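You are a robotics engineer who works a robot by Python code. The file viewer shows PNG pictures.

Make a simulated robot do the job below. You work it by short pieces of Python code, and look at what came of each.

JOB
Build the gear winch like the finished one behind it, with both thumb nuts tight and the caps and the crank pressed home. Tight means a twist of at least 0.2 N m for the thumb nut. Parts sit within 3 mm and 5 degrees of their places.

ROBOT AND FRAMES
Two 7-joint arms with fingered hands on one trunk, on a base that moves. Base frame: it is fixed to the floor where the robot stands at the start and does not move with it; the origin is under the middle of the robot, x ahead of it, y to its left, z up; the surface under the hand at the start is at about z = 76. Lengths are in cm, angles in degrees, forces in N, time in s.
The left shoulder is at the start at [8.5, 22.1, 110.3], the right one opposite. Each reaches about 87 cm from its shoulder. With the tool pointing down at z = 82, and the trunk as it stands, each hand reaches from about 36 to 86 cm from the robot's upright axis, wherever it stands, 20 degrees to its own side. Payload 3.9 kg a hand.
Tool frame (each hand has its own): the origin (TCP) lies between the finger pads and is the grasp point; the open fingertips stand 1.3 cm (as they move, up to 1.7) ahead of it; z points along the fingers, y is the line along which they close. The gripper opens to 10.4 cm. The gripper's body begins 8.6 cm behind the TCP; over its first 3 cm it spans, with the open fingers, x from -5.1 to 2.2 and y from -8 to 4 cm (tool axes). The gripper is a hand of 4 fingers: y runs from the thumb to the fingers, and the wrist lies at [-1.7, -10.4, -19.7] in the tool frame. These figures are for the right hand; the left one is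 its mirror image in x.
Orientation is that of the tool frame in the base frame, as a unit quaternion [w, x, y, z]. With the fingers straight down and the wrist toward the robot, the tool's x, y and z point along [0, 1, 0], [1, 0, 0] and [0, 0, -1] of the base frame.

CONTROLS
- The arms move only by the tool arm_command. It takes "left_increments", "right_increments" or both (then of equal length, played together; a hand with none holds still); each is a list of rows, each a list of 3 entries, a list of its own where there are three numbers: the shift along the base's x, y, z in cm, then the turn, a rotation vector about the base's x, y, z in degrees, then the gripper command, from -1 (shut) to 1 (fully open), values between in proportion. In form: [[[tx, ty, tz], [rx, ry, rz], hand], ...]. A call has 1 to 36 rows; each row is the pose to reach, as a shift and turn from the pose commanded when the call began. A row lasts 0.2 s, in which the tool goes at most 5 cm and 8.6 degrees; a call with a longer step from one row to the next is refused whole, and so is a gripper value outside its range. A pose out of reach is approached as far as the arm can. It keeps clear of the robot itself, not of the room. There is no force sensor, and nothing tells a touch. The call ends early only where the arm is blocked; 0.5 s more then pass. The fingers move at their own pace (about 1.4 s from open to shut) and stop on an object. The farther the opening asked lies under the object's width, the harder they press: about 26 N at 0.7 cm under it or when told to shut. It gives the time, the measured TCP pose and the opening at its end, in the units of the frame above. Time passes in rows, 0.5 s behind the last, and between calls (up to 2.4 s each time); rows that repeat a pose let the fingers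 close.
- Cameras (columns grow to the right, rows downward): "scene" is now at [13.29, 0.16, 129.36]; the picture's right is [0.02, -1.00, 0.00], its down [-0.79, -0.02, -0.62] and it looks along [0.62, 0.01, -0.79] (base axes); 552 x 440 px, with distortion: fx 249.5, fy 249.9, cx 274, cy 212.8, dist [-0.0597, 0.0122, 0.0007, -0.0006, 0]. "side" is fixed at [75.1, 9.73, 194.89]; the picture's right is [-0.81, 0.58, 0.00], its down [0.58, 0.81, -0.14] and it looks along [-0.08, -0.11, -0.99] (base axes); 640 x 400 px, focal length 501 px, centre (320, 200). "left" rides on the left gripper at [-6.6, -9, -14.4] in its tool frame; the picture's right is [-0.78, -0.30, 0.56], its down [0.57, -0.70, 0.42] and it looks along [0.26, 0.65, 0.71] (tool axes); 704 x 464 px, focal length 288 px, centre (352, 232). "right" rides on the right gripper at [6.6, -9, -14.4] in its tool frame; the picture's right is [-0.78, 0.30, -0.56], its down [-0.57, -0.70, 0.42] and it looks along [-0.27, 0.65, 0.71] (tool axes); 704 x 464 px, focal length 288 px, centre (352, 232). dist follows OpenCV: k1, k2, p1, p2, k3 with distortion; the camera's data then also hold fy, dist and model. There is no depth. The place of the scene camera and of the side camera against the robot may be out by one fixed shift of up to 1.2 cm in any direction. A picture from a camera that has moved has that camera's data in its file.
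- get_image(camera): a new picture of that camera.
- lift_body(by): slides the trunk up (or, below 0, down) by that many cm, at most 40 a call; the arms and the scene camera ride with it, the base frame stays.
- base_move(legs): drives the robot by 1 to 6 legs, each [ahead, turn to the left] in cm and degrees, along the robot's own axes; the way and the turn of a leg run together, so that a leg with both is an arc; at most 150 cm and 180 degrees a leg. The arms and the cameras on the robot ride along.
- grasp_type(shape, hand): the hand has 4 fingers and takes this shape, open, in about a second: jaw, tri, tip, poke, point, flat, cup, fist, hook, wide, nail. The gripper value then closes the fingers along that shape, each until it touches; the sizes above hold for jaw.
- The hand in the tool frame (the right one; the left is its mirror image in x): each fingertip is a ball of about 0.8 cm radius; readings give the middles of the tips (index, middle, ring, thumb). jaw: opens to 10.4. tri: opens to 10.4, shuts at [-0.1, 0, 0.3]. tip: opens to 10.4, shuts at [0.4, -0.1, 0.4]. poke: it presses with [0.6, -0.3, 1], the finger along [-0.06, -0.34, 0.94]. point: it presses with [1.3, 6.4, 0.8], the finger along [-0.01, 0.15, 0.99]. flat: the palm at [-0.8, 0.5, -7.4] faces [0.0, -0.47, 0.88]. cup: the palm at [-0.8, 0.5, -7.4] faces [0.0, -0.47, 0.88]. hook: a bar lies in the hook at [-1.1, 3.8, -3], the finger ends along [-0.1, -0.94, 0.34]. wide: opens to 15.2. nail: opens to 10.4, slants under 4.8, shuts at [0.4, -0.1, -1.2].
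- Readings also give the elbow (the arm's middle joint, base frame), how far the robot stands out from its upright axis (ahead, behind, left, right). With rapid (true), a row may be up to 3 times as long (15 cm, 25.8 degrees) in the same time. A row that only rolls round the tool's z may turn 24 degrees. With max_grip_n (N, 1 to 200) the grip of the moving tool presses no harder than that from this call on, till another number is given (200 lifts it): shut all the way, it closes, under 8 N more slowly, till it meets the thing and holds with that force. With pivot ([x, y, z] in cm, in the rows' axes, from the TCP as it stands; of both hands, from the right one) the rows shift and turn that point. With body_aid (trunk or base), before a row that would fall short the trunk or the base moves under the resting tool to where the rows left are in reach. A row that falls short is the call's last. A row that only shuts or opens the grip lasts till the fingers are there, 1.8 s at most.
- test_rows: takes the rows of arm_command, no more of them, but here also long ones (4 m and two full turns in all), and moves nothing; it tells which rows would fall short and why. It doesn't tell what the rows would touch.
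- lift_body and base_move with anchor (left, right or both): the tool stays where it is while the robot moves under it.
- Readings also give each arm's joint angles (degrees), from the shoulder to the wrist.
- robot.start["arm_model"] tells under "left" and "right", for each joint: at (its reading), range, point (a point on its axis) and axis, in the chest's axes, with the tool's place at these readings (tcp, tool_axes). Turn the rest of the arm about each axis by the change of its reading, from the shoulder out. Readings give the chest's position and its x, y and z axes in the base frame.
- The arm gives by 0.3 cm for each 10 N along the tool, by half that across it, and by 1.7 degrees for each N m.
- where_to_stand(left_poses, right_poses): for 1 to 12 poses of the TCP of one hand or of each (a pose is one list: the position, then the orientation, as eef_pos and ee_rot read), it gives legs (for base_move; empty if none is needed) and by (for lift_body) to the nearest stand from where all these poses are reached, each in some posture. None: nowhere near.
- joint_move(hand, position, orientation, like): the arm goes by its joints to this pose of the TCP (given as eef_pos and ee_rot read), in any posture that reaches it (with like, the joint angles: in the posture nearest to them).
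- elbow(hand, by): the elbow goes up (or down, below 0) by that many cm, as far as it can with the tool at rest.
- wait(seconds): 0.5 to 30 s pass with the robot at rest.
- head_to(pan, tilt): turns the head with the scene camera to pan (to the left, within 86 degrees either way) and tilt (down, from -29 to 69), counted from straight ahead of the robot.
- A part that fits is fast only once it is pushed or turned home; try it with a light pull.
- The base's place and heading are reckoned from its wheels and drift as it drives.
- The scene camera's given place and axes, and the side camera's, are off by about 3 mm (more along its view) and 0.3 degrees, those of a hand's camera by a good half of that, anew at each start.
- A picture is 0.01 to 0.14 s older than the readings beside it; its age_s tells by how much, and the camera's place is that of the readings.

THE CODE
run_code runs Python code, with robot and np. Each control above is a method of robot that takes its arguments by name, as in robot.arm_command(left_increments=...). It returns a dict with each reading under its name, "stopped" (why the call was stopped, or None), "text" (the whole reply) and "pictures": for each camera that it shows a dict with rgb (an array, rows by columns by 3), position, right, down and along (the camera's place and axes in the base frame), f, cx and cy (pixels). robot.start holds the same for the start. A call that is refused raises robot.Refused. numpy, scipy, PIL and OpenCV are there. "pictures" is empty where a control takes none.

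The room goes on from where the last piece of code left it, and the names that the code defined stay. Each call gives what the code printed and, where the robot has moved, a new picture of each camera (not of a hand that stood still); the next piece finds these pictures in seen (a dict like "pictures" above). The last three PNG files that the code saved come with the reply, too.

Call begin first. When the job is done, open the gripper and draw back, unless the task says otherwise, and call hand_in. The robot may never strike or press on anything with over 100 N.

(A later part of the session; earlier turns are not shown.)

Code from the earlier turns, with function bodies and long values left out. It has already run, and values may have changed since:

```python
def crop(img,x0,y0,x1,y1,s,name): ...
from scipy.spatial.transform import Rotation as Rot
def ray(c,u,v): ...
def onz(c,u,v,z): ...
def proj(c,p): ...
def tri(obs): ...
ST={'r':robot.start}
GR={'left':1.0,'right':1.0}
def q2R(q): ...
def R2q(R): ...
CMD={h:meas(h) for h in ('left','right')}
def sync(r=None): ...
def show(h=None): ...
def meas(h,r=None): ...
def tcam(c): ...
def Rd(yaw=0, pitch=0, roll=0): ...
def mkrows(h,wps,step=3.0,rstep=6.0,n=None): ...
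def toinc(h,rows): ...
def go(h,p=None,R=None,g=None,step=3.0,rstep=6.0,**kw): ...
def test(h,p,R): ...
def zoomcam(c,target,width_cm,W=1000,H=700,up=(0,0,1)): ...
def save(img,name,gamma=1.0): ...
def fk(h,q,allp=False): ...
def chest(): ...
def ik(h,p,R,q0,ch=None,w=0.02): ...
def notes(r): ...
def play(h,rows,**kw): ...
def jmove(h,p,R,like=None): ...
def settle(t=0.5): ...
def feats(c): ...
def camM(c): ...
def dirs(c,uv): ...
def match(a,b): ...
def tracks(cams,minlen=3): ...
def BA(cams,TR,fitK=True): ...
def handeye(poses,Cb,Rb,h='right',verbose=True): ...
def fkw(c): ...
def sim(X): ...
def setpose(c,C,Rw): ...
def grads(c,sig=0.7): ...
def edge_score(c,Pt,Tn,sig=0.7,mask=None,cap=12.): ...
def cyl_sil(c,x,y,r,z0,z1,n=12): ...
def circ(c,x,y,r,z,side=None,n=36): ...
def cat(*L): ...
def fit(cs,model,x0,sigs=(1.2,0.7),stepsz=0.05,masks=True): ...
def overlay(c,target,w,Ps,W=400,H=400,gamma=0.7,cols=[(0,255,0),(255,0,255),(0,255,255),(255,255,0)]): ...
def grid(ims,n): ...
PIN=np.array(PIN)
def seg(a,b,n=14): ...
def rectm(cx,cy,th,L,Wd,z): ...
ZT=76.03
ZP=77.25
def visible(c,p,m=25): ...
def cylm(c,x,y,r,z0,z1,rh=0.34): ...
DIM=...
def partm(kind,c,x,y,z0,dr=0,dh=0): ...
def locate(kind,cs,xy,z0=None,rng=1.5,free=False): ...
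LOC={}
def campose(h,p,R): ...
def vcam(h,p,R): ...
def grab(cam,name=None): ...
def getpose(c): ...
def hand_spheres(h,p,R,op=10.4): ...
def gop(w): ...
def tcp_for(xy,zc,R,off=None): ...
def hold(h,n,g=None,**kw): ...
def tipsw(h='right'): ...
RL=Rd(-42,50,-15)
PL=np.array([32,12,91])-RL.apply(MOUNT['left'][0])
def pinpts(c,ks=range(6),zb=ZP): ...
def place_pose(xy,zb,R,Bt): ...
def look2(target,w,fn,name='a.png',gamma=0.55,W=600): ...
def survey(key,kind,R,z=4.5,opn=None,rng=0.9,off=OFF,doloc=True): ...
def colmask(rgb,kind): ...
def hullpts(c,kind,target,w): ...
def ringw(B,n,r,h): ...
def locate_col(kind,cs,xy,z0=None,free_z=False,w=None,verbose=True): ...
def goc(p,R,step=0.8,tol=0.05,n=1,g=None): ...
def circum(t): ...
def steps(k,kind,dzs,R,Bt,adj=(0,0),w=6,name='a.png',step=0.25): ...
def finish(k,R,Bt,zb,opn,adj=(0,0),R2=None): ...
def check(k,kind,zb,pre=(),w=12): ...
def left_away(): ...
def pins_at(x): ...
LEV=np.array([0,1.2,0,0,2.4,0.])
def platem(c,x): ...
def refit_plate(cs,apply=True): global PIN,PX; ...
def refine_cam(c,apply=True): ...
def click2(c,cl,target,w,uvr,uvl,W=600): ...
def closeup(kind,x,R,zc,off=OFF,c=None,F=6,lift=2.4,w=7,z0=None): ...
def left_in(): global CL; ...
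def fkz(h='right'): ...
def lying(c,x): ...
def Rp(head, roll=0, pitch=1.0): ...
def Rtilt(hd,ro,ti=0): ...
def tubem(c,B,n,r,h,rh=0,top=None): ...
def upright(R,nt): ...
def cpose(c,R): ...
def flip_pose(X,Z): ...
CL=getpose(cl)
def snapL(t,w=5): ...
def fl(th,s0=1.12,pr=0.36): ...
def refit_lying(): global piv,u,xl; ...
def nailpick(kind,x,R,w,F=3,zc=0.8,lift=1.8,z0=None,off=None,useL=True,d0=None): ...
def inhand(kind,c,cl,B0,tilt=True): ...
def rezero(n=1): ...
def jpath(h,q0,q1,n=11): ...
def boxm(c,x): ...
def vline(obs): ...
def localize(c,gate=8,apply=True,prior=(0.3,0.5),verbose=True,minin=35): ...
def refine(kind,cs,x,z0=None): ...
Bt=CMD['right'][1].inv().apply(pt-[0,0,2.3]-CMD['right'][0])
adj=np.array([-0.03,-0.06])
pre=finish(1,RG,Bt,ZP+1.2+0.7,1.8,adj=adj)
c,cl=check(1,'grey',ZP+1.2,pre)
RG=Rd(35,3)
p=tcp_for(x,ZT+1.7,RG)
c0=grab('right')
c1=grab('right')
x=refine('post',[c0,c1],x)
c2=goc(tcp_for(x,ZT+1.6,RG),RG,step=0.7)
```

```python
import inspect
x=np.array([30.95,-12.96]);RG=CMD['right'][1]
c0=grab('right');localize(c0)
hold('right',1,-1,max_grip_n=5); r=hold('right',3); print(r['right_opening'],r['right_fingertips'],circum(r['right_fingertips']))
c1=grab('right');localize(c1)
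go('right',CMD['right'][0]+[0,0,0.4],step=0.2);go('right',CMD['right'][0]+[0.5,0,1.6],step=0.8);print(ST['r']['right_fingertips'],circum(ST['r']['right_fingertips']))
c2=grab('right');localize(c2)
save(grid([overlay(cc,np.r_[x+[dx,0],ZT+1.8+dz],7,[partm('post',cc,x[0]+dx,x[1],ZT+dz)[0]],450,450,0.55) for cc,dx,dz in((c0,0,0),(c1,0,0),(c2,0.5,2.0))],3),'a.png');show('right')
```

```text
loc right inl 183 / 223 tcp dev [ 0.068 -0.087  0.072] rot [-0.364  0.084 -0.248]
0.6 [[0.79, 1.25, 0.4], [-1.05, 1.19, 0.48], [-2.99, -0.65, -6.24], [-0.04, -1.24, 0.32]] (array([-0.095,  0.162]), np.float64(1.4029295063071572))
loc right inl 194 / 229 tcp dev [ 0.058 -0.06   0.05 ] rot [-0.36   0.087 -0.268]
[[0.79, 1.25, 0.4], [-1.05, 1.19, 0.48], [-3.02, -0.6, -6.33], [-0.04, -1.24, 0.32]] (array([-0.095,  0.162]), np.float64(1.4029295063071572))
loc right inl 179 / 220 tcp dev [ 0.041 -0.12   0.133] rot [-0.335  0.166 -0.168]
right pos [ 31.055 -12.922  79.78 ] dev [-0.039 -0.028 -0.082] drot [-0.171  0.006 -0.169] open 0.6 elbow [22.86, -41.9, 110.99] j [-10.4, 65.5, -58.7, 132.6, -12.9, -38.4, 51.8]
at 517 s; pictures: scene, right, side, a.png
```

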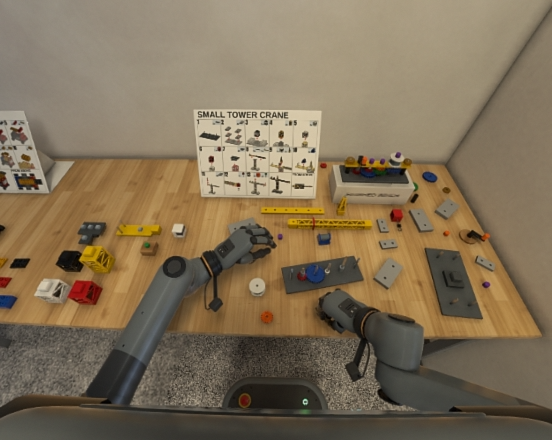

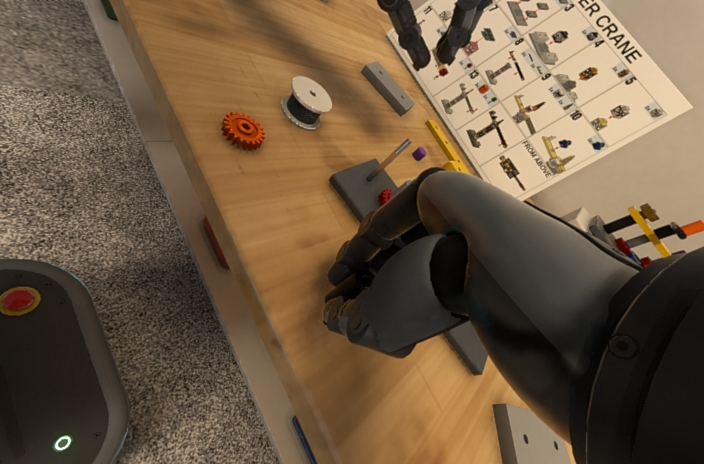

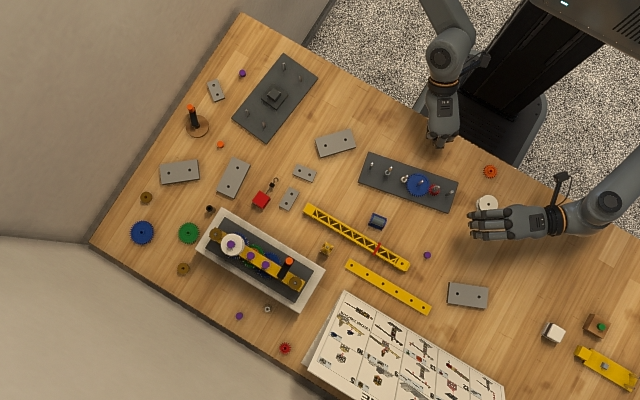

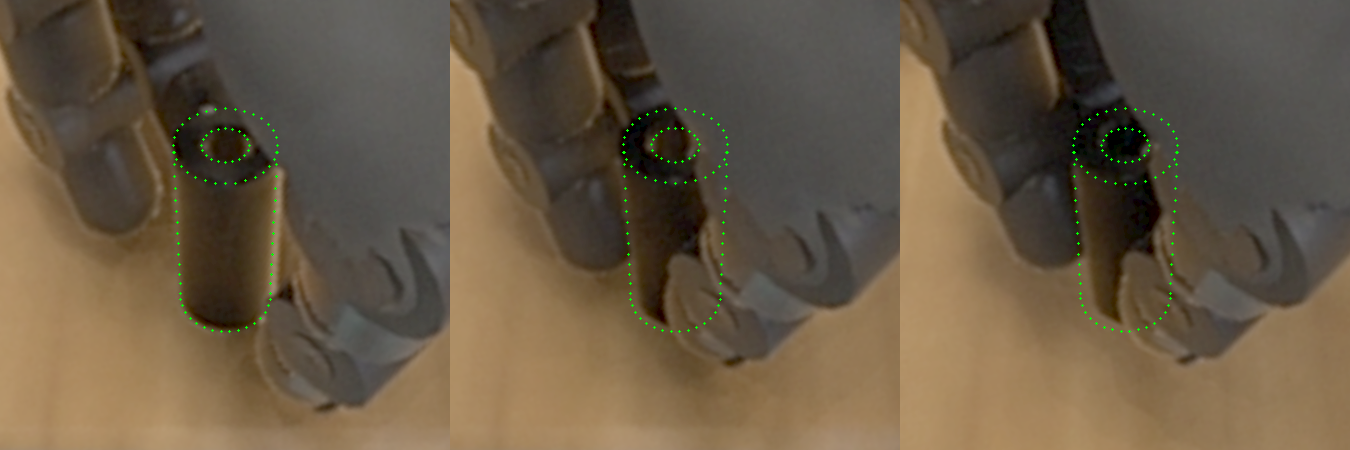

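```python
Bt=np.array([-0.095,0.162,1.95]);PL0=PL.copy();CLold=CL
go('left',PL+[0,3.5,0],RL,step=1.5);settle()
cl=grab('left');setpose(cl,CL[0]+[0,3.5,0],CL[1]);localize(cl,gate=6,prior=(0.1,0.2));print(refine_cam(cl));CL=getpose(cl);print(CL[0]-CLold[0])
go('right',[35.5,-13,86.5],RG,step=1.5)
RG=Rd(28,3)
x=PIN[0]
play('right',mkrows('right',[(place_pose(x[:2]+[-3,-3],85.5,RG,Bt),RG),(place_pose(x,x[2]+0.7,RG,Bt),RG)],step=1.5));settle()
tg=x+[0,0,2]
c,cl=look2(tg,8,lambda cc:[partm('post',cc,*x[:2],x[2]+0.7)[0],pinpts(cc)]);show('right');print(ST['r']['right_fingertips'])
```

```text
loc left inl 16 / 26 tcp dev [-0.226 -0.046  0.114] rot [-0.041 -0.042 -0.128]
[0.065]
[-0.018  3.561 -0.021]
loc right inl 138 / 156 tcp dev [ 0.106 -0.034  0.104] rot [ 0.064  0.026 -0.034]
right pos [42.659 -4.026 86.06 ] dev [0.02  0.111 0.121] drot [ 0.149 -0.05   0.128] open 0.59 elbow [31.42, -31.41, 104.51] j [16.3, 46.8, -62.0, 127.5, 4.5, -62.2, 51.6]
[[0.84, 1.11, 0.35], [-1.17, 1.21, 0.54], [-3.02, -0.51, -6.24], [0.01, -1.21, 0.28]]
at 523 s; pictures: scene, right, left, side, a.png
```

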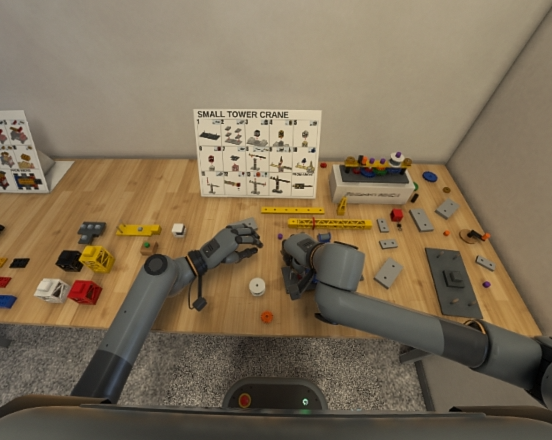

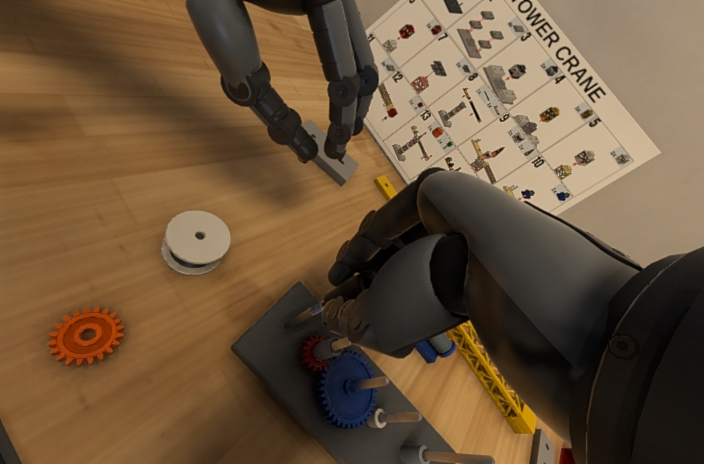

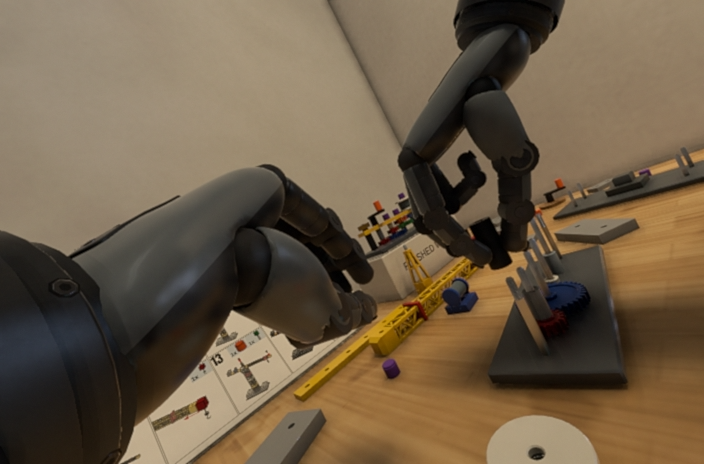

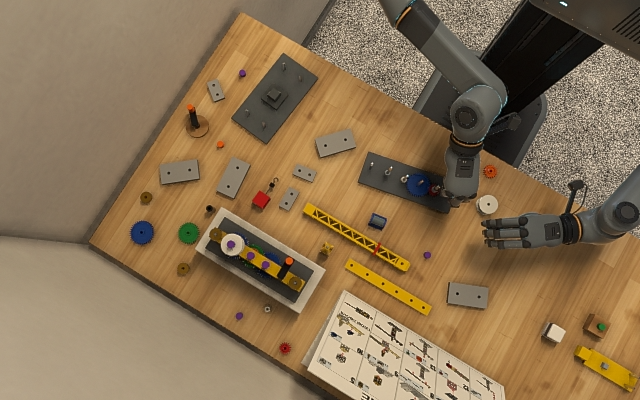

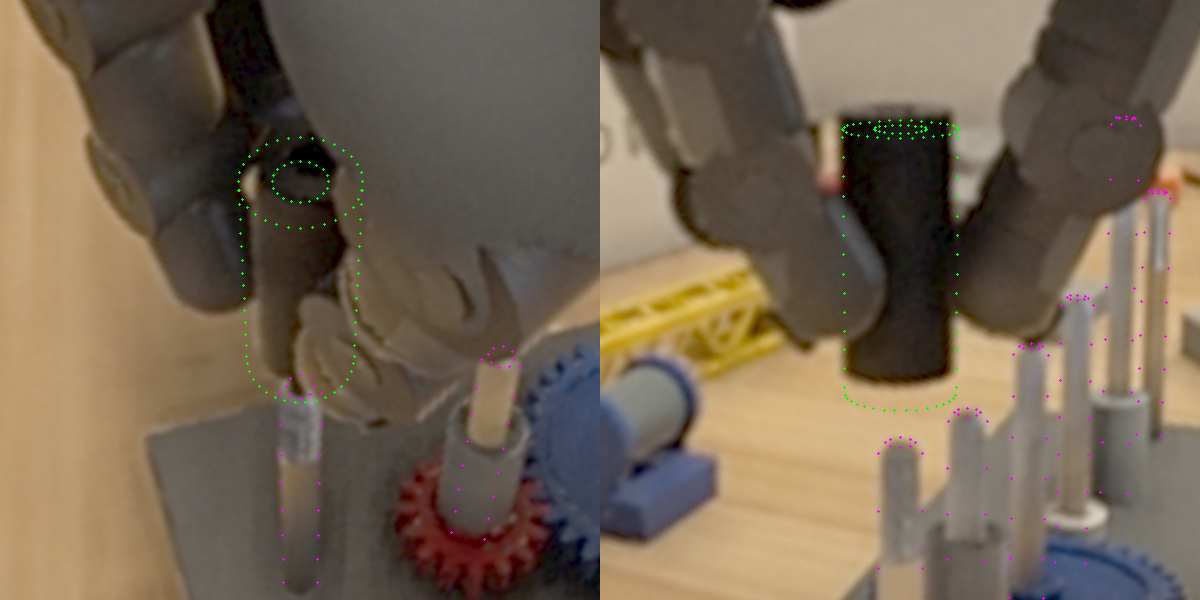

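```python
p=click2(c,cl,tg,8,(302,168),(894,111))
xx,B2=inhand('post',c,cl,p-[0,0,3.6])
adj=np.array([-0.05,0.0]);Bt=np.array([-0.095,0.162,1.75])
steps(0,'post',[0.25,-0.15,-0.7],RG,Bt,adj,w=7,step=0.2)
```

```text
pt [42.987 -4.116 87.801] res [array([-1.1, -2.7]), array([2. , 1.7])]
inhand [43.054 -4.242 84.245  0.002  0.011] Bt [-0.208  0.144  1.808]
0.25 [[0.84, 1.11, 0.35], [-1.02, 1.22, 0.39], [-3.02, -0.51, -6.24], [0.01, -1.21, 0.28]] (array([-0.15 ,  0.156]), np.float64(1.3749081034976958))
loc right inl 143 / 160 tcp dev [ 0.049 -0.095  0.084] rot [ 0.021  0.026 -0.051]
-0.15 [[0.84, 1.11, 0.35], [-1.02, 1.22, 0.39], [-3.02, -0.51, -6.24], [0.01, -1.21, 0.28]] (array([-0.15 ,  0.156]), np.float64(1.3749081034976958))
loc right inl 154 / 174 tcp dev [ 0.093 -0.088  0.219] rot [0.111 0.012 0.005]
-0.7 [[0.84, 1.11, 0.35], [-1.02, 1.22, 0.39], [-3.02, -0.51, -6.24], [-0.09, -1.23, 0.34]] (array([-0.15 ,  0.149]), np.float64(1.3800046907213506))
loc right inl 136 / 150 tcp dev [ 0.071 -0.081  0.549] rot [ 0.185 -0.22  -0.074]
at 525 s; pictures: scene, right, side, a.png
```

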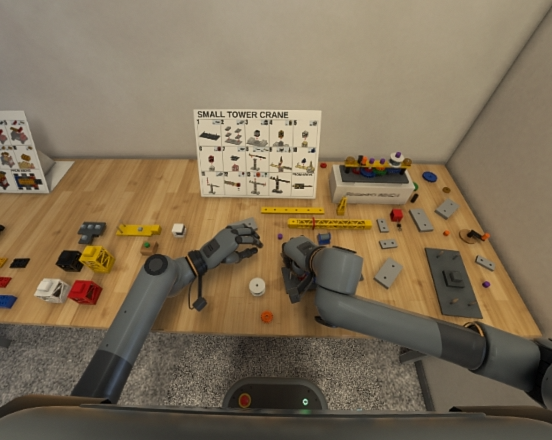

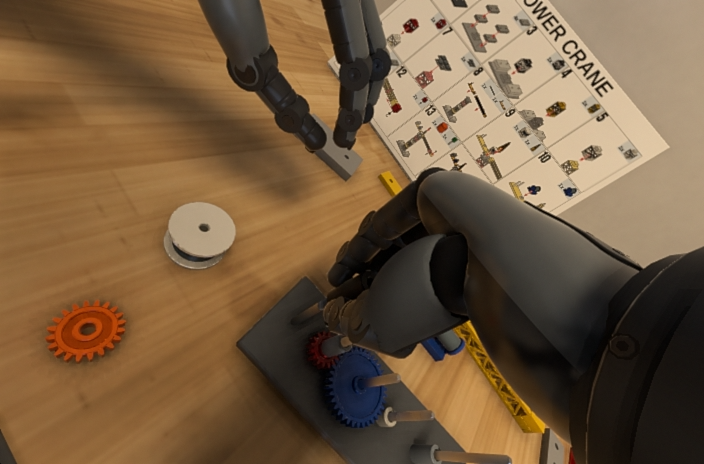

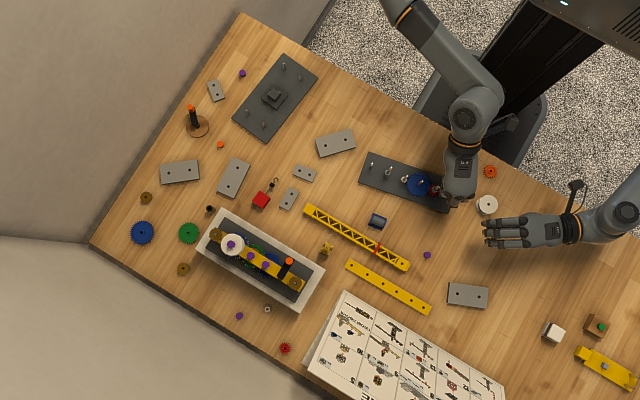

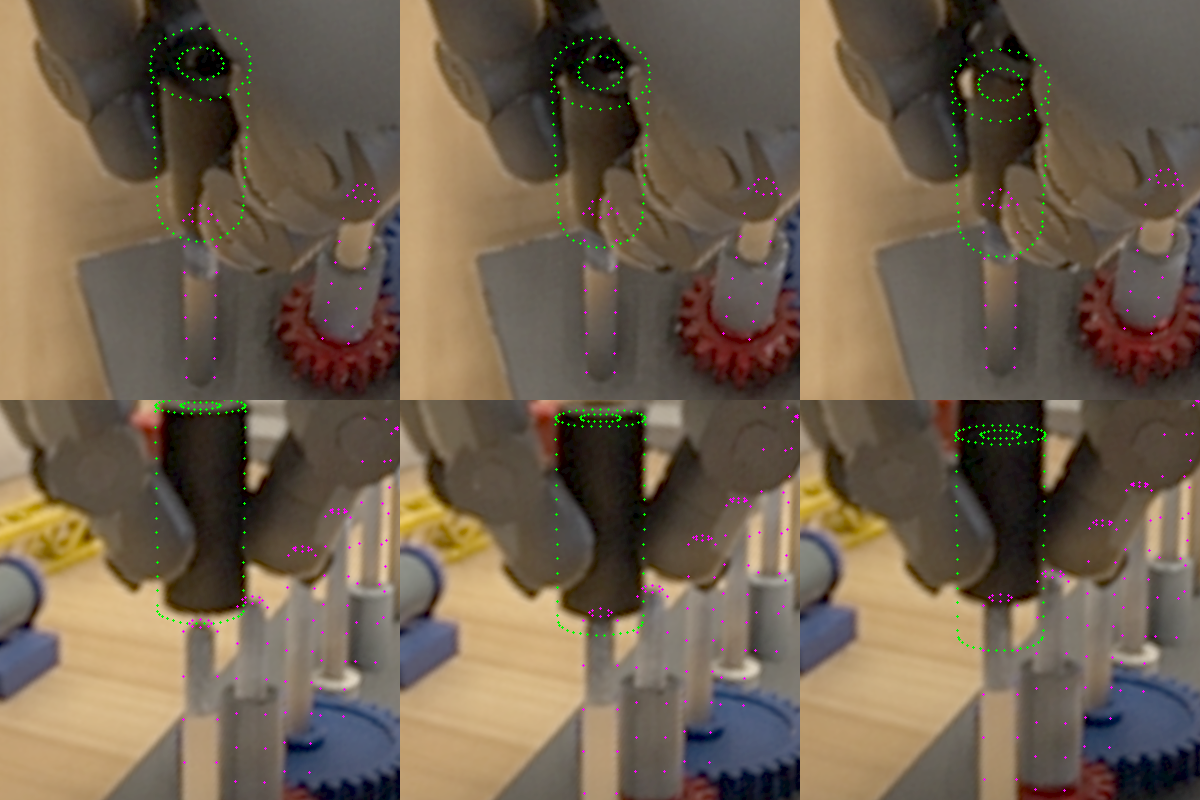

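```python
go('right',CMD['right'][0]+[0,0,0.9],step=0.45);settle()
tg=x+[0,0,1.5]
c,cl=look2(tg,6,lambda cc:[partm('post',cc,*x[:2],x[2]+0.5)[0],pinpts(cc)],W=700,gamma=0.45);show('right');print(ST['r']['right_fingertips']);print(CL[0],c['position'])
```

```text
loc right inl 134 / 158 tcp dev [ 0.06  -0.175  0.059] rot [ 0.071  0.022 -0.023]
right pos [42.647 -4.229 85.36 ] dev [ 0.048 -0.096  0.121] drot [ 0.069  0.028 -0.018] open 0.62 elbow [31.53, -31.48, 104.42] j [16.2, 47.2, -62.9, 126.5, 3.7, -60.9, 52.3]
[[0.84, 1.11, 0.35], [-1.02, 1.22, 0.39], [-3.07, -0.57, -6.15], [0.02, -1.14, 0.35]]
[31.79  15.484 91.099] [31.224 -2.974 99.24 ]
at 526 s; pictures: scene, right, side, a.png
```

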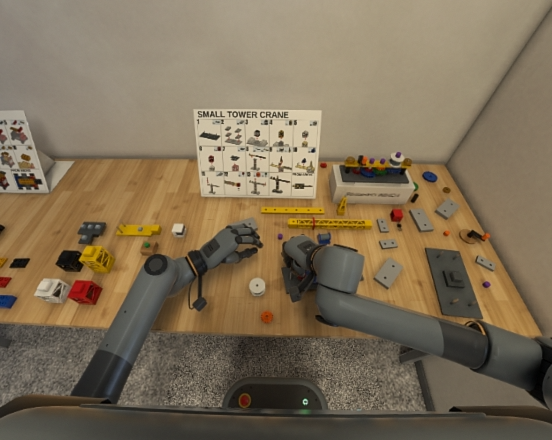

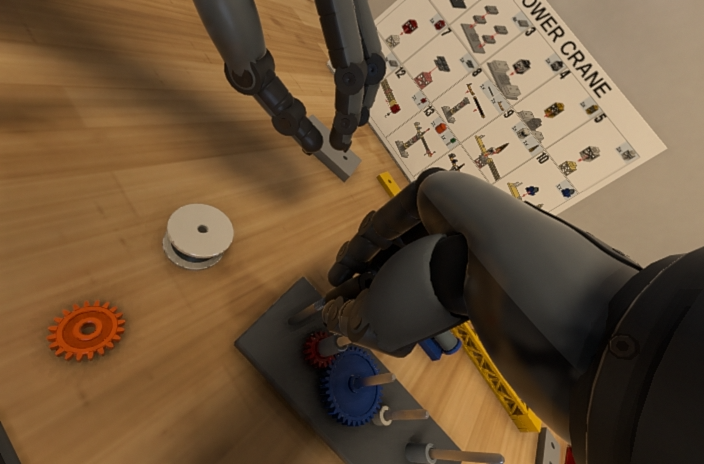

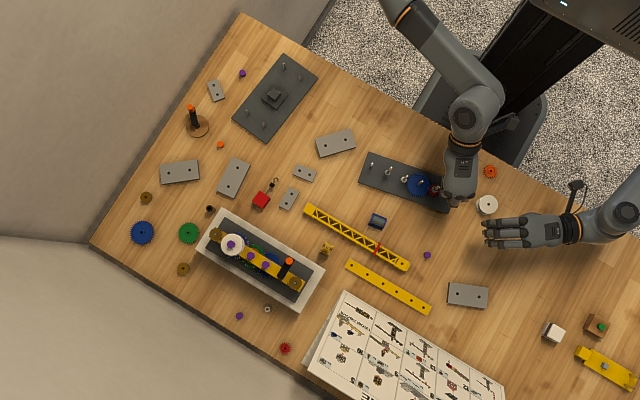

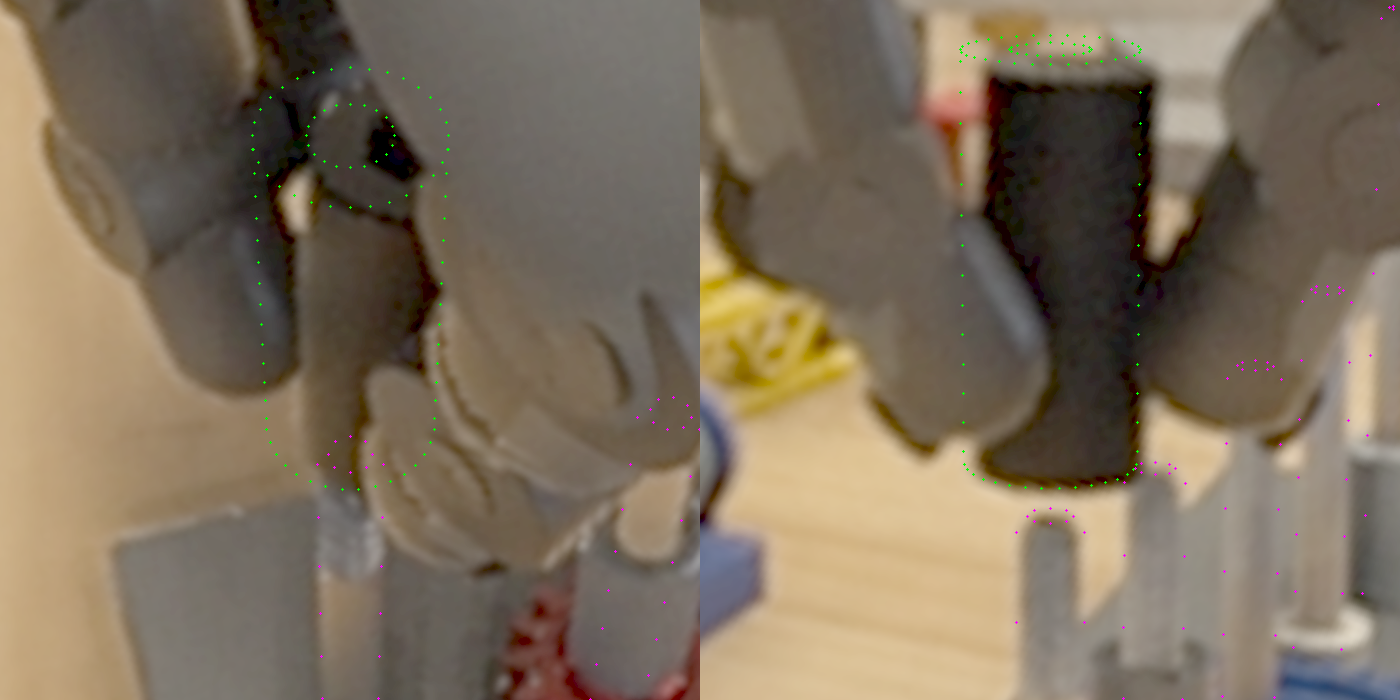

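```python
DIM['post']=(0.70,3.6,0.34)
p,R=CMD['right'];Bw=p+R.apply([-0.15,0.15,1.6])
Q=Rot.from_rotvec(np.radians([-1.8,0.3,0]))
RG2=Q*R
pn=Bw+[-0.035,0.22,0]+Q.apply(p-Bw)
go('right',pn,RG2,step=0.3);settle()
c,cl=look2(tg,6,lambda cc:[partm('post',cc,*x[:2],x[2]+0.4)[0],pinpts(cc)],W=700,gamma=0.45);show('right');print(ST['r']['right_fingertips'])
```

```text
loc right inl 139 / 151 tcp dev [ 0.024 -0.078  0.109] rot [ 0.046 -0.018 -0.059]
right pos [42.615 -3.854 85.29 ] dev [0.043 0.009 0.051] drot [ 0.079 -0.176  0.09 ] open 0.62 elbow [31.7, -30.78, 104.19] j [17.4, 45.7, -63.7, 126.3, 3.7, -63.9, 51.9]
[[0.84, 1.11, 0.35], [-1.02, 1.22, 0.39], [-3.07, -0.57, -6.15], [0.02, -1.14, 0.35]]
at 527 s; pictures: scene, right, side, a.png
```

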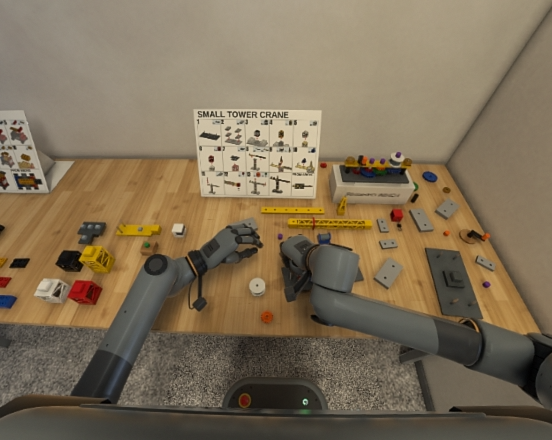

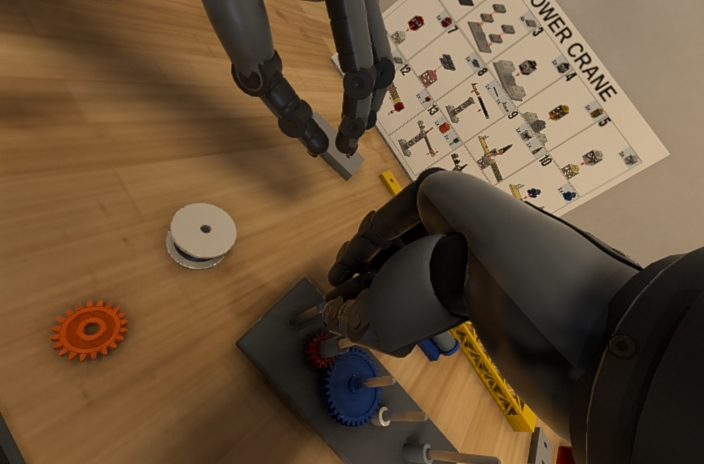

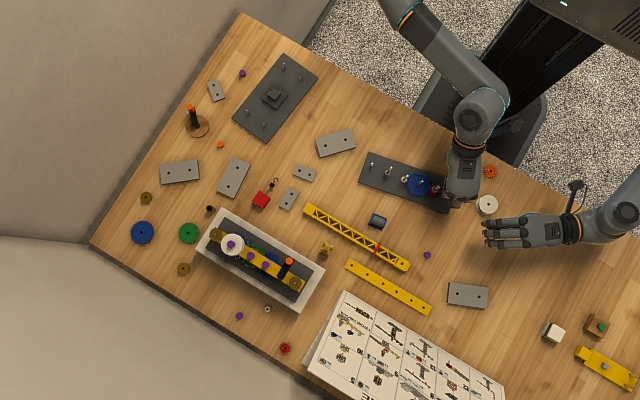

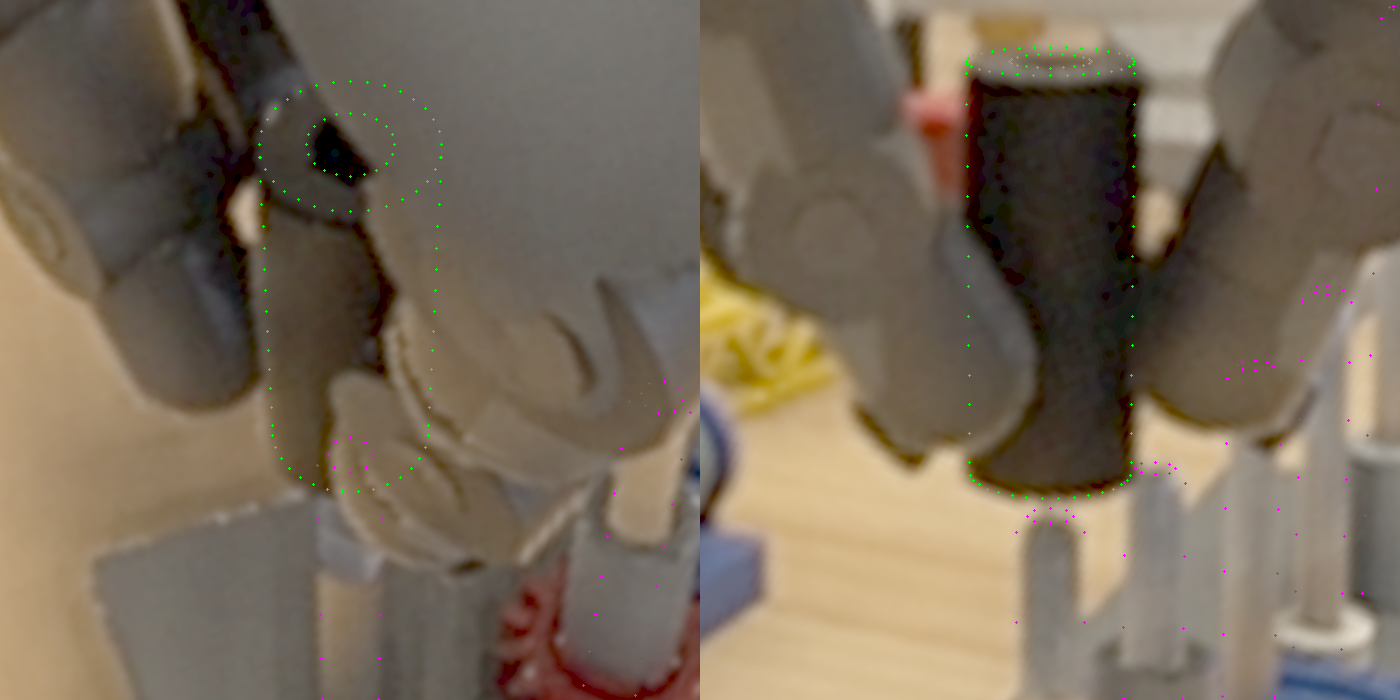

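```python
def down(dzs,target,w,fn,step=0.2,name='a.png',W=400,useL=True):
    p0,R=CMD['right'];p0=p0.copy();ims=[]
    for dz in dzs:
        go('right',p0-[0,0,dz],R,step=step);print(dz,ST['r']['right_opening'],ST['r']['right_fingertips'],meas('right')[0]-CMD['right'][0])
        c=grab('right');localize(c);cl=grab('left');setpose(cl,*CL)
        ims+=[overlay(cc,target,w,fn(cc,dz),W,W,0.5) for cc in(c,cl)]
    save(grid(ims[::2]+ims[1::2],len(dzs)),name)
down([0.3,0.6,0.9],x+[0,0,1],7,lambda cc,dz:[partm('post',cc,*x[:2],x[2]+0.38-dz)[0],pinpts(cc)])
```

```text
0.3 0.62 [[0.84, 1.11, 0.35], [-1.02, 1.22, 0.39], [-3.07, -0.57, -6.15], [0.02, -1.14, 0.35]] [ 0.018 -0.046  0.011]
loc right inl 152 / 168 tcp dev [ 0.029 -0.08   0.006] rot [ 0.046 -0.04  -0.07 ]
0.6 0.62 [[0.84, 1.11, 0.35], [-1.02, 1.22, 0.39], [-3.07, -0.57, -6.15], [0.02, -1.14, 0.35]] [0.093 0.074 0.181]
loc right inl 149 / 169 tcp dev [ 0.027 -0.119  0.052] rot [ 0.063 -0.013 -0.045]
0.9 0.62 [[0.84, 1.11, 0.35], [-1.02, 1.22, 0.39], [-3.07, -0.57, -6.15], [0.02, -1.14, 0.35]] [ 0.158 -0.053 -0.069]
loc right inl 138 / 164 tcp dev [ 0.047 -0.139  0.042] rot [ 0.04   0.045 -0.038]
at 529 s; pictures: scene, right, side, a.png
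```

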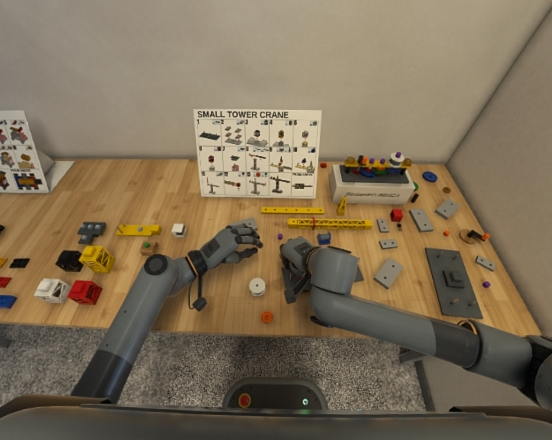

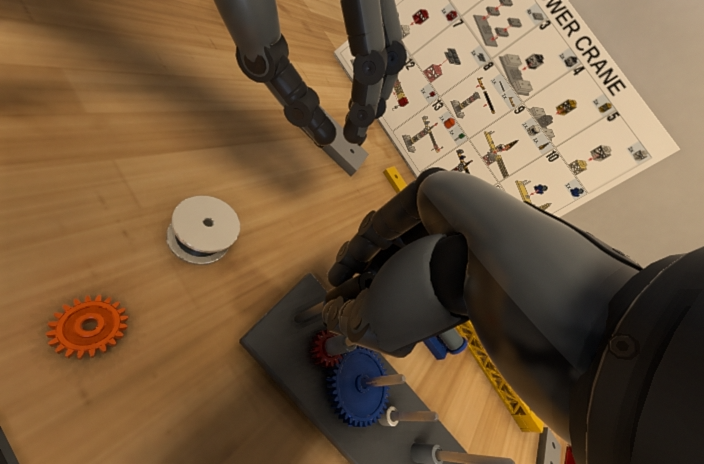

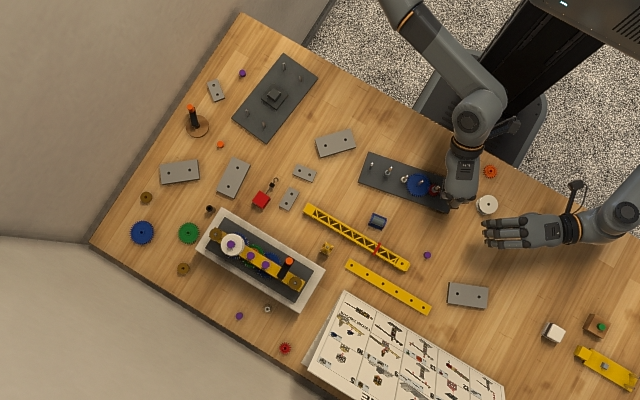

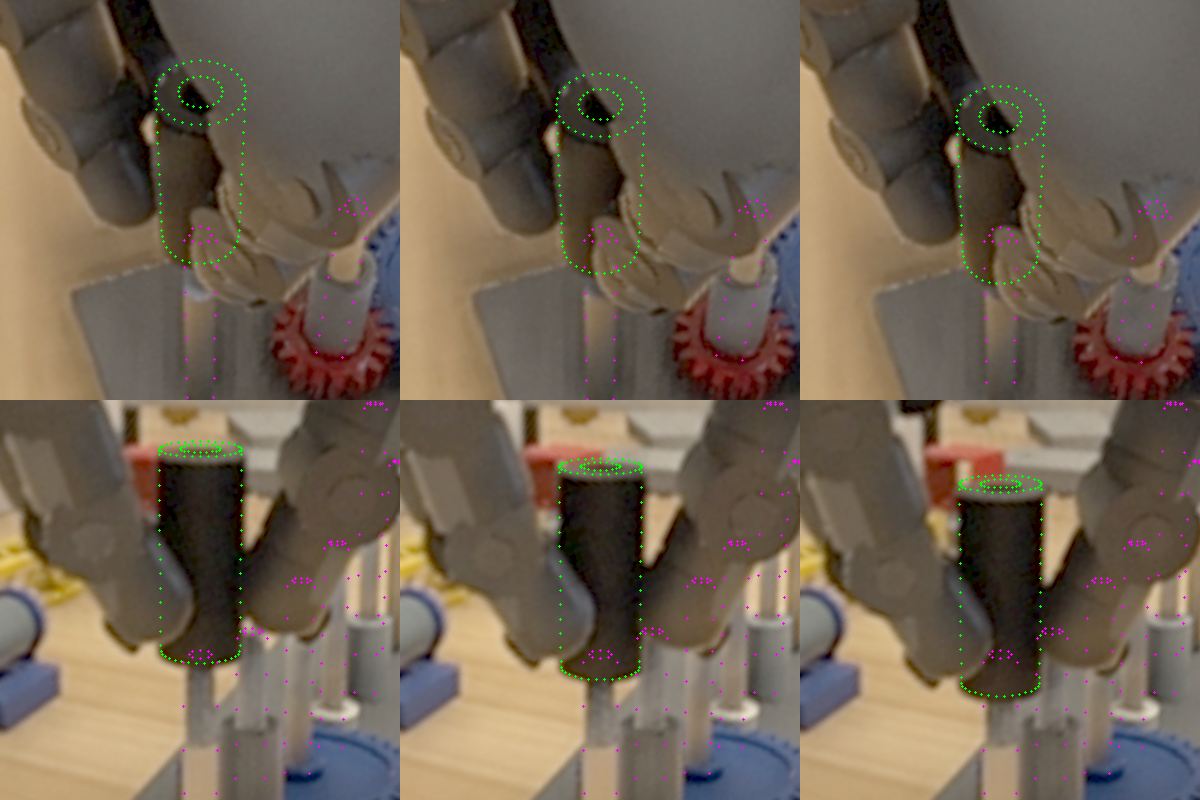

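```python
go('right',CMD['right'][0]-[0,0,3.8],step=0.5)
c=grab('right');localize(c);cl=grab('left');setpose(cl,*CL)
hold('right',1,gop(1.8));hold('right',2)
go('right',np.r_[CMD['right'][0][:2],88.5],step=1.2)
check(0,'post',ZP,pre=(c,cl));LEV[0]=3.6
```

```text
loc right inl 176 / 209 tcp dev [-0.013 -0.085  0.113] rot [ 0.071 -0.004 -0.028]
loc right inl 152 / 183 tcp dev [ 0.122 -0.197 -0.007] rot [-0.255  0.122 -0.137]
at 537 s; pictures: scene, right, side, a.png
```

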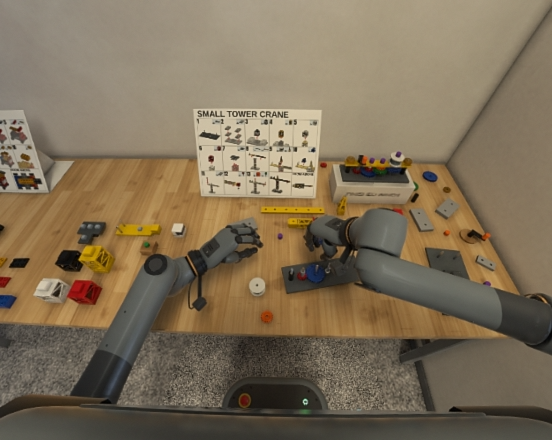

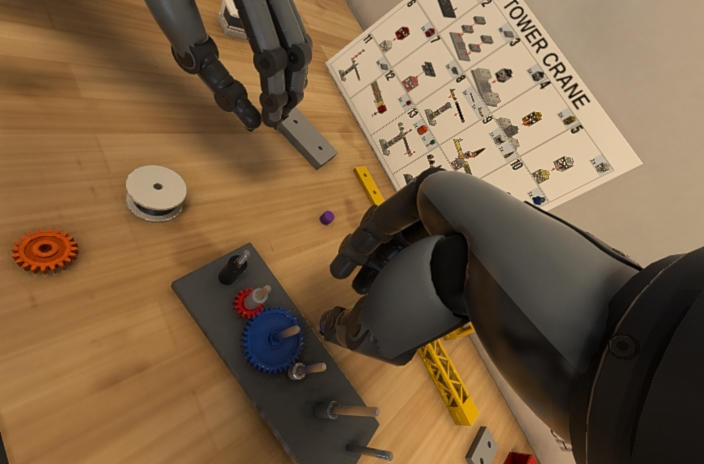

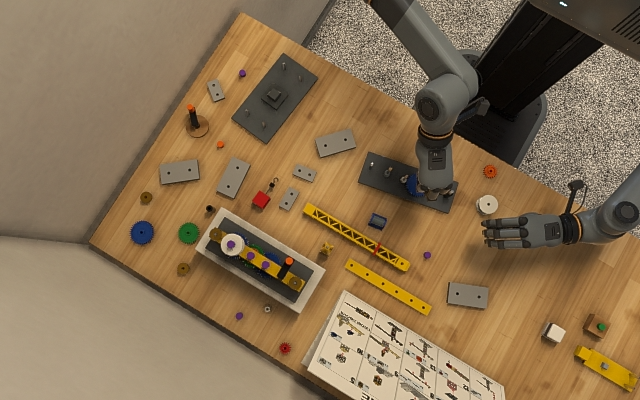

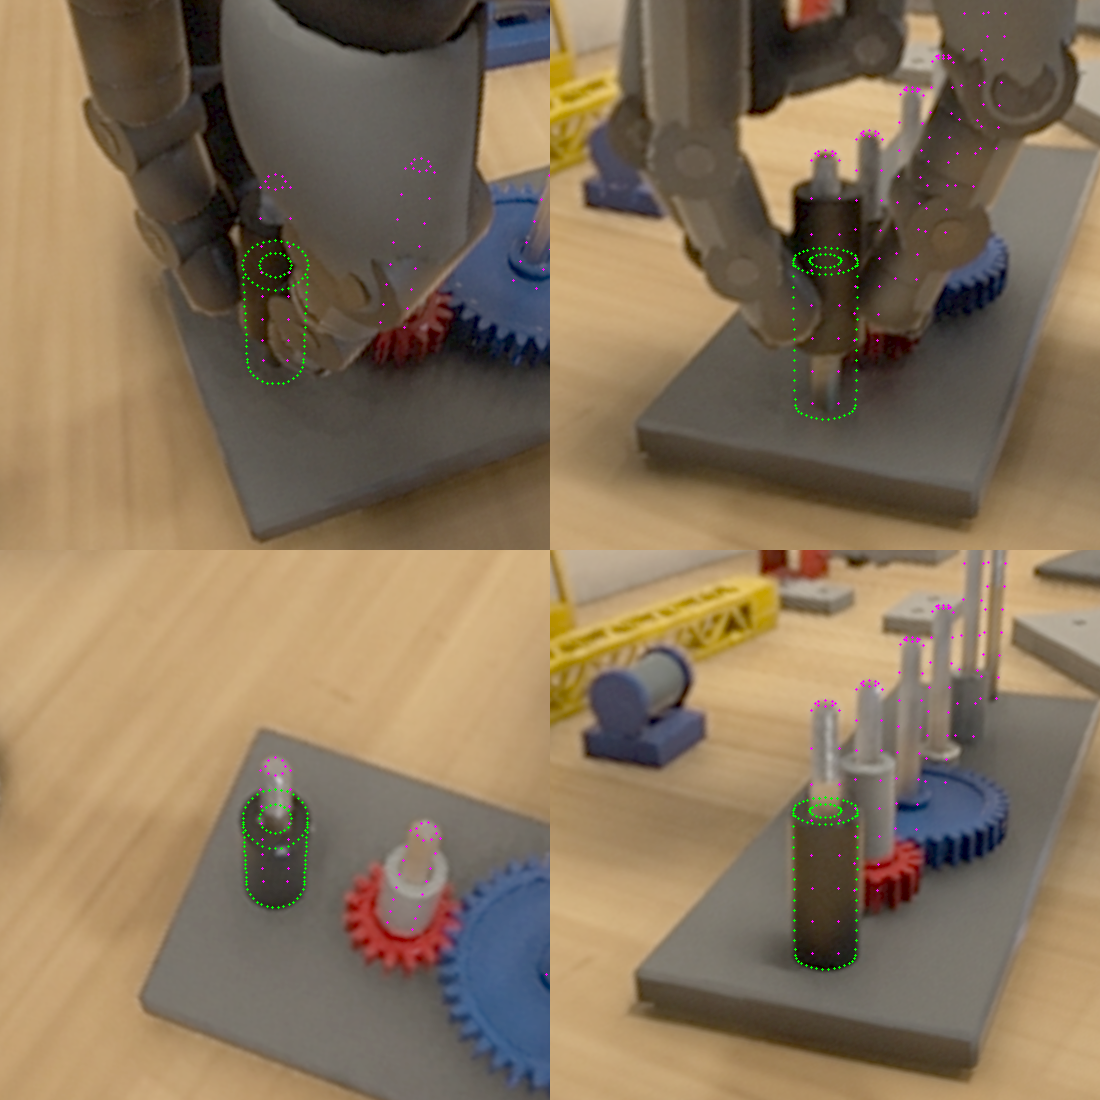

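```python
for p,R in (([35,-32,96],Rd(15)),([18,-42,88],Rd(0,10)),([17,-42,66],Rd(0,15))): print(test('right',p,R))
```

```text
right hand would fall short: row 1 (row 1: the arm would meet the robot's body; short by 10.4 cm and 8.0 degrees; another posture of the arm reaches the last pose; with body_aid the robot looks for a place from which the rows are in reach)
right fingertips at the last pose, as now bent (base frame): [[45.7, -13.5, 95.6], [46.9, -15.0, 95.6], [46.2, -18.0, 101.4], [43.5, -16.4, 95.7]]
right hand would fall short: row 1 (row 1: joint 7 at its end (1 is at the shoulder); short by 3.5 cm and 3.0 degrees; another posture of the arm reaches the last pose; with body_aid the robot looks for a place from which the rows are in reach)
right fingertips at the last pose, as now bent (base frame): [[34.6, -29.8, 87.9], [35.4, -31.5, 87.9], [33.1, -34.6, 93.2], [31.8, -31.9, 87.4]]
every row is in reach
right fingertips at the last pose, as now bent (base frame): [[33.7, -30.2, 66.0], [34.5, -31.9, 66.0], [31.8, -35.2, 71.0], [30.9, -32.3, 65.2]]
at 537 s; pictures: scene, side
```

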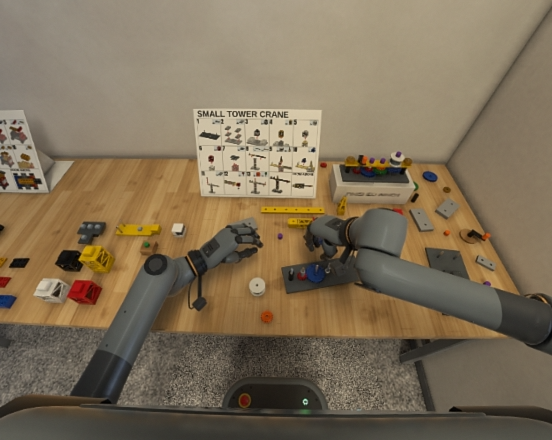

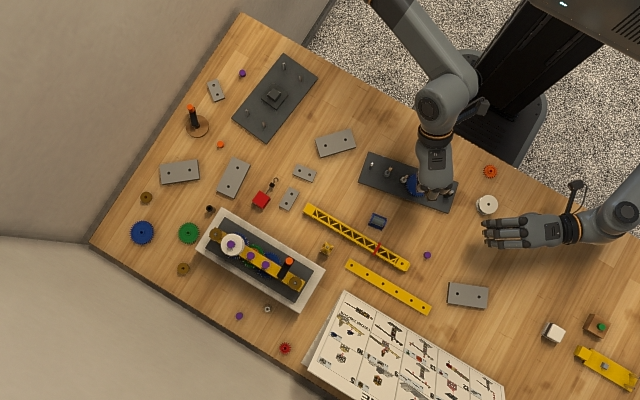

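```python
def testp(h,wps):
    r=robot.test_rows(**{h+'_increments':toinc(h,[(np.array(w[0],float),w[1],GR[h]) for w in wps])});return r['text'].split('\n')[0]
show()
for wps in ([([44,-32,91],Rd(5,5)),([34,-42,90],Rd(-10,8)),([18,-44,86],Rd(-30,5)),([17,-44,66],Rd(-10,15))],
            [([44,-32,91],Rd(5,5)),([34,-42,90],Rd(-15,0)),([18,-46,86],Rd(-40,0)),([17,-46,70],Rd(-30,5)),([17,-44,62],Rd(0,15))],):
    print(testp('right',wps))
```

```text
left pos [46.946  5.614 87.84 ] dev [-0.016  0.022 -0.016] drot [ 0.011 -0.129 -0.133] open 0.56 elbow [-10.74, 29.75, 97.56] j [-15.3, 19.9, -11.7, 114.7, 97.2, -40.4, -70.2]
right pos [ 44.529 -10.166  90.03 ] dev [ 0.112 -0.068  0.03 ] drot [-0.177  0.145 -0.135] open 1.58 elbow [34.08, -35.46, 111.11] j [20.2, 61.9, -53.7, 134.0, 26.9, -57.3, 40.3]
every row is in reach
every row is in reach
at 537 s; pictures: scene, side
```

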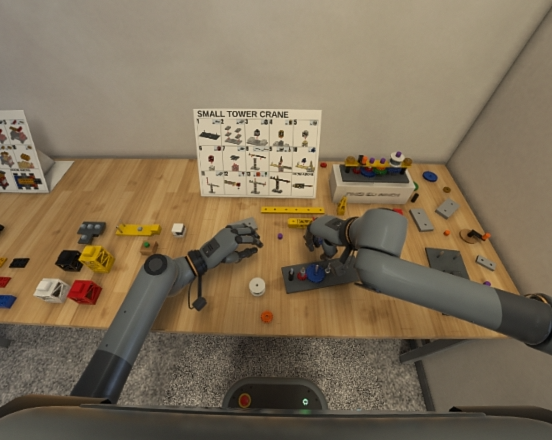

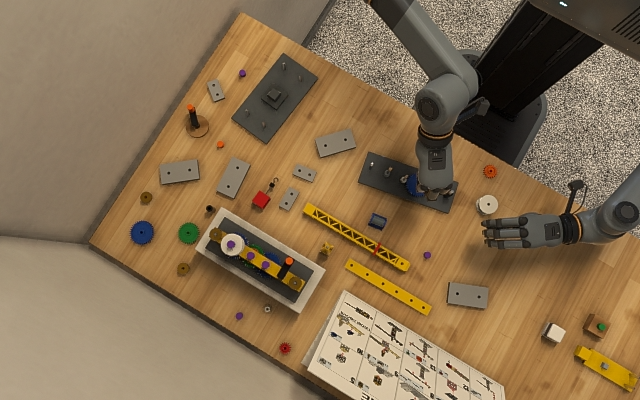

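```python
play('right',mkrows('right',[([44,-32,91],Rd(5,5)),([34,-42,90],Rd(-10,8)),([18,-44,86],Rd(-30,5))]));show('right')
go('right',[17,-44,72],Rd(-10,15));u1=grab('right','u1')
go('right',[17,-44,58],Rd(0,15));u2=grab('right','u2');show('right')
save(u1['rgb'],'a.png',0.6);save(u2['rgb'],'b.png',0.6)
```

```text
right pos [ 17.843 -44.265  85.99 ] dev [-0.157 -0.265 -0.01 ] drot [-0.098 -0.258  0.055] open 1.58 elbow [23.3, -42.28, 137.66] j [19.5, 123.3, -116.6, 133.3, -61.2, -50.4, 168.4]
STOPPED None ['right hand out of reach, approached as far as the arm can: row 2 (row 2: joint 7 at its end (1 is at the shoulder); short by 2.1 cm and 2.0 degrees)', "right joints allow a turn about the tool's z of: [290.0, -120.0]"]
Traceback (most recent call last):
  File "code117", line 3, in <module>
    go('right',[17,-44,58],Rd(0,15));u2=grab('right','u2');show('right')
    ~~^^^^^^^^^^^^^^^^^^^^^^^^^^^^^^
  File "code5", line 47, in go
    return play(h,mkrows(h,[(p,R,g)],step,rstep),**kw)
  File "code10", line 12, in play
    print('STOPPED',r['stopped'],nt); CMD[h]=meas(h); raise RuntimeError('stopped')
                                                      ^^^^^^^^^^^^^^^^^^^^^^^^^^^^^
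RuntimeError: stopped
at 544 s; pictures: scene, right, side
```

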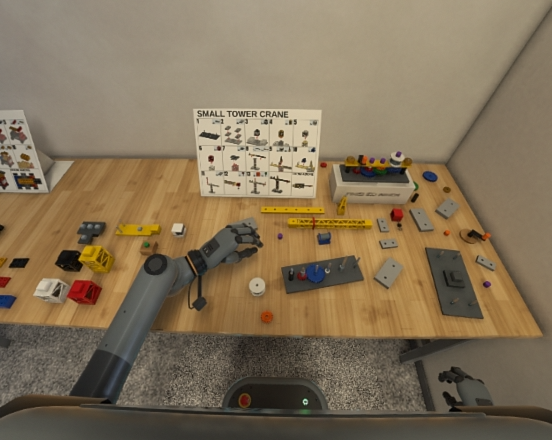

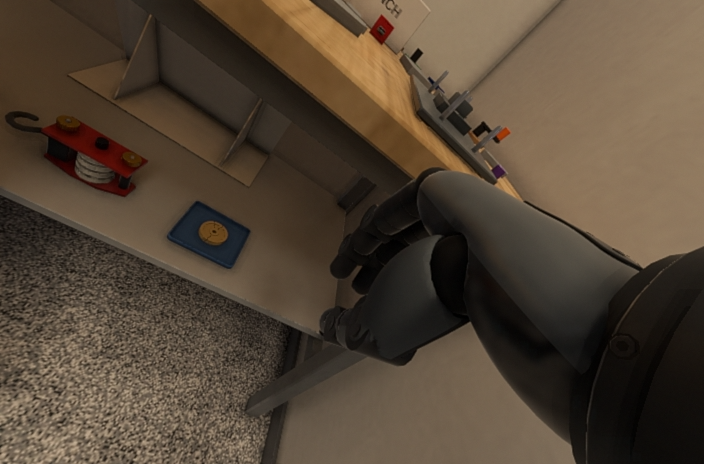

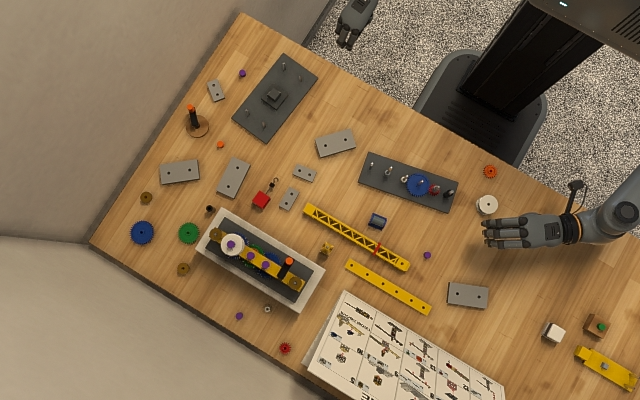

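```python
show('right');u2=grab('right','u2')
save(np.vstack([u1['rgb'],u2['rgb']]),'a.png',0.6)
print(u1['position'],u2['position'])
for z in (40,45,50,55): print(z,onz(u2,0,188,z),onz(u2,320,333,z))
print(onz(u2,246,411,0))
```

```text
right pos [ 16.985 -44.129  68.27 ] dev [0. 0. 0.] drot [0. 0. 0.] open 1.58 elbow [21.05, -45.15, 118.21] j [-23.1, 81.0, -68.9, 88.5, -88.0, -52.8, 172.3]
[  6.163 -35.429  83.662] [  5.848 -35.942  79.925]
40 [ 32.943 -14.049  40.   ] [ 32.95  -59.231  40.   ]
45 [ 29.55  -16.791  45.   ] [ 29.556 -56.315  45.   ]
50 [ 26.157 -19.532  50.   ] [ 26.162 -53.398  50.   ]
55 [ 22.763 -22.274  55.   ] [ 22.768 -50.481  55.   ]
[ 31.379 -64.643   0.   ]
at 544 s; pictures: a.png
```

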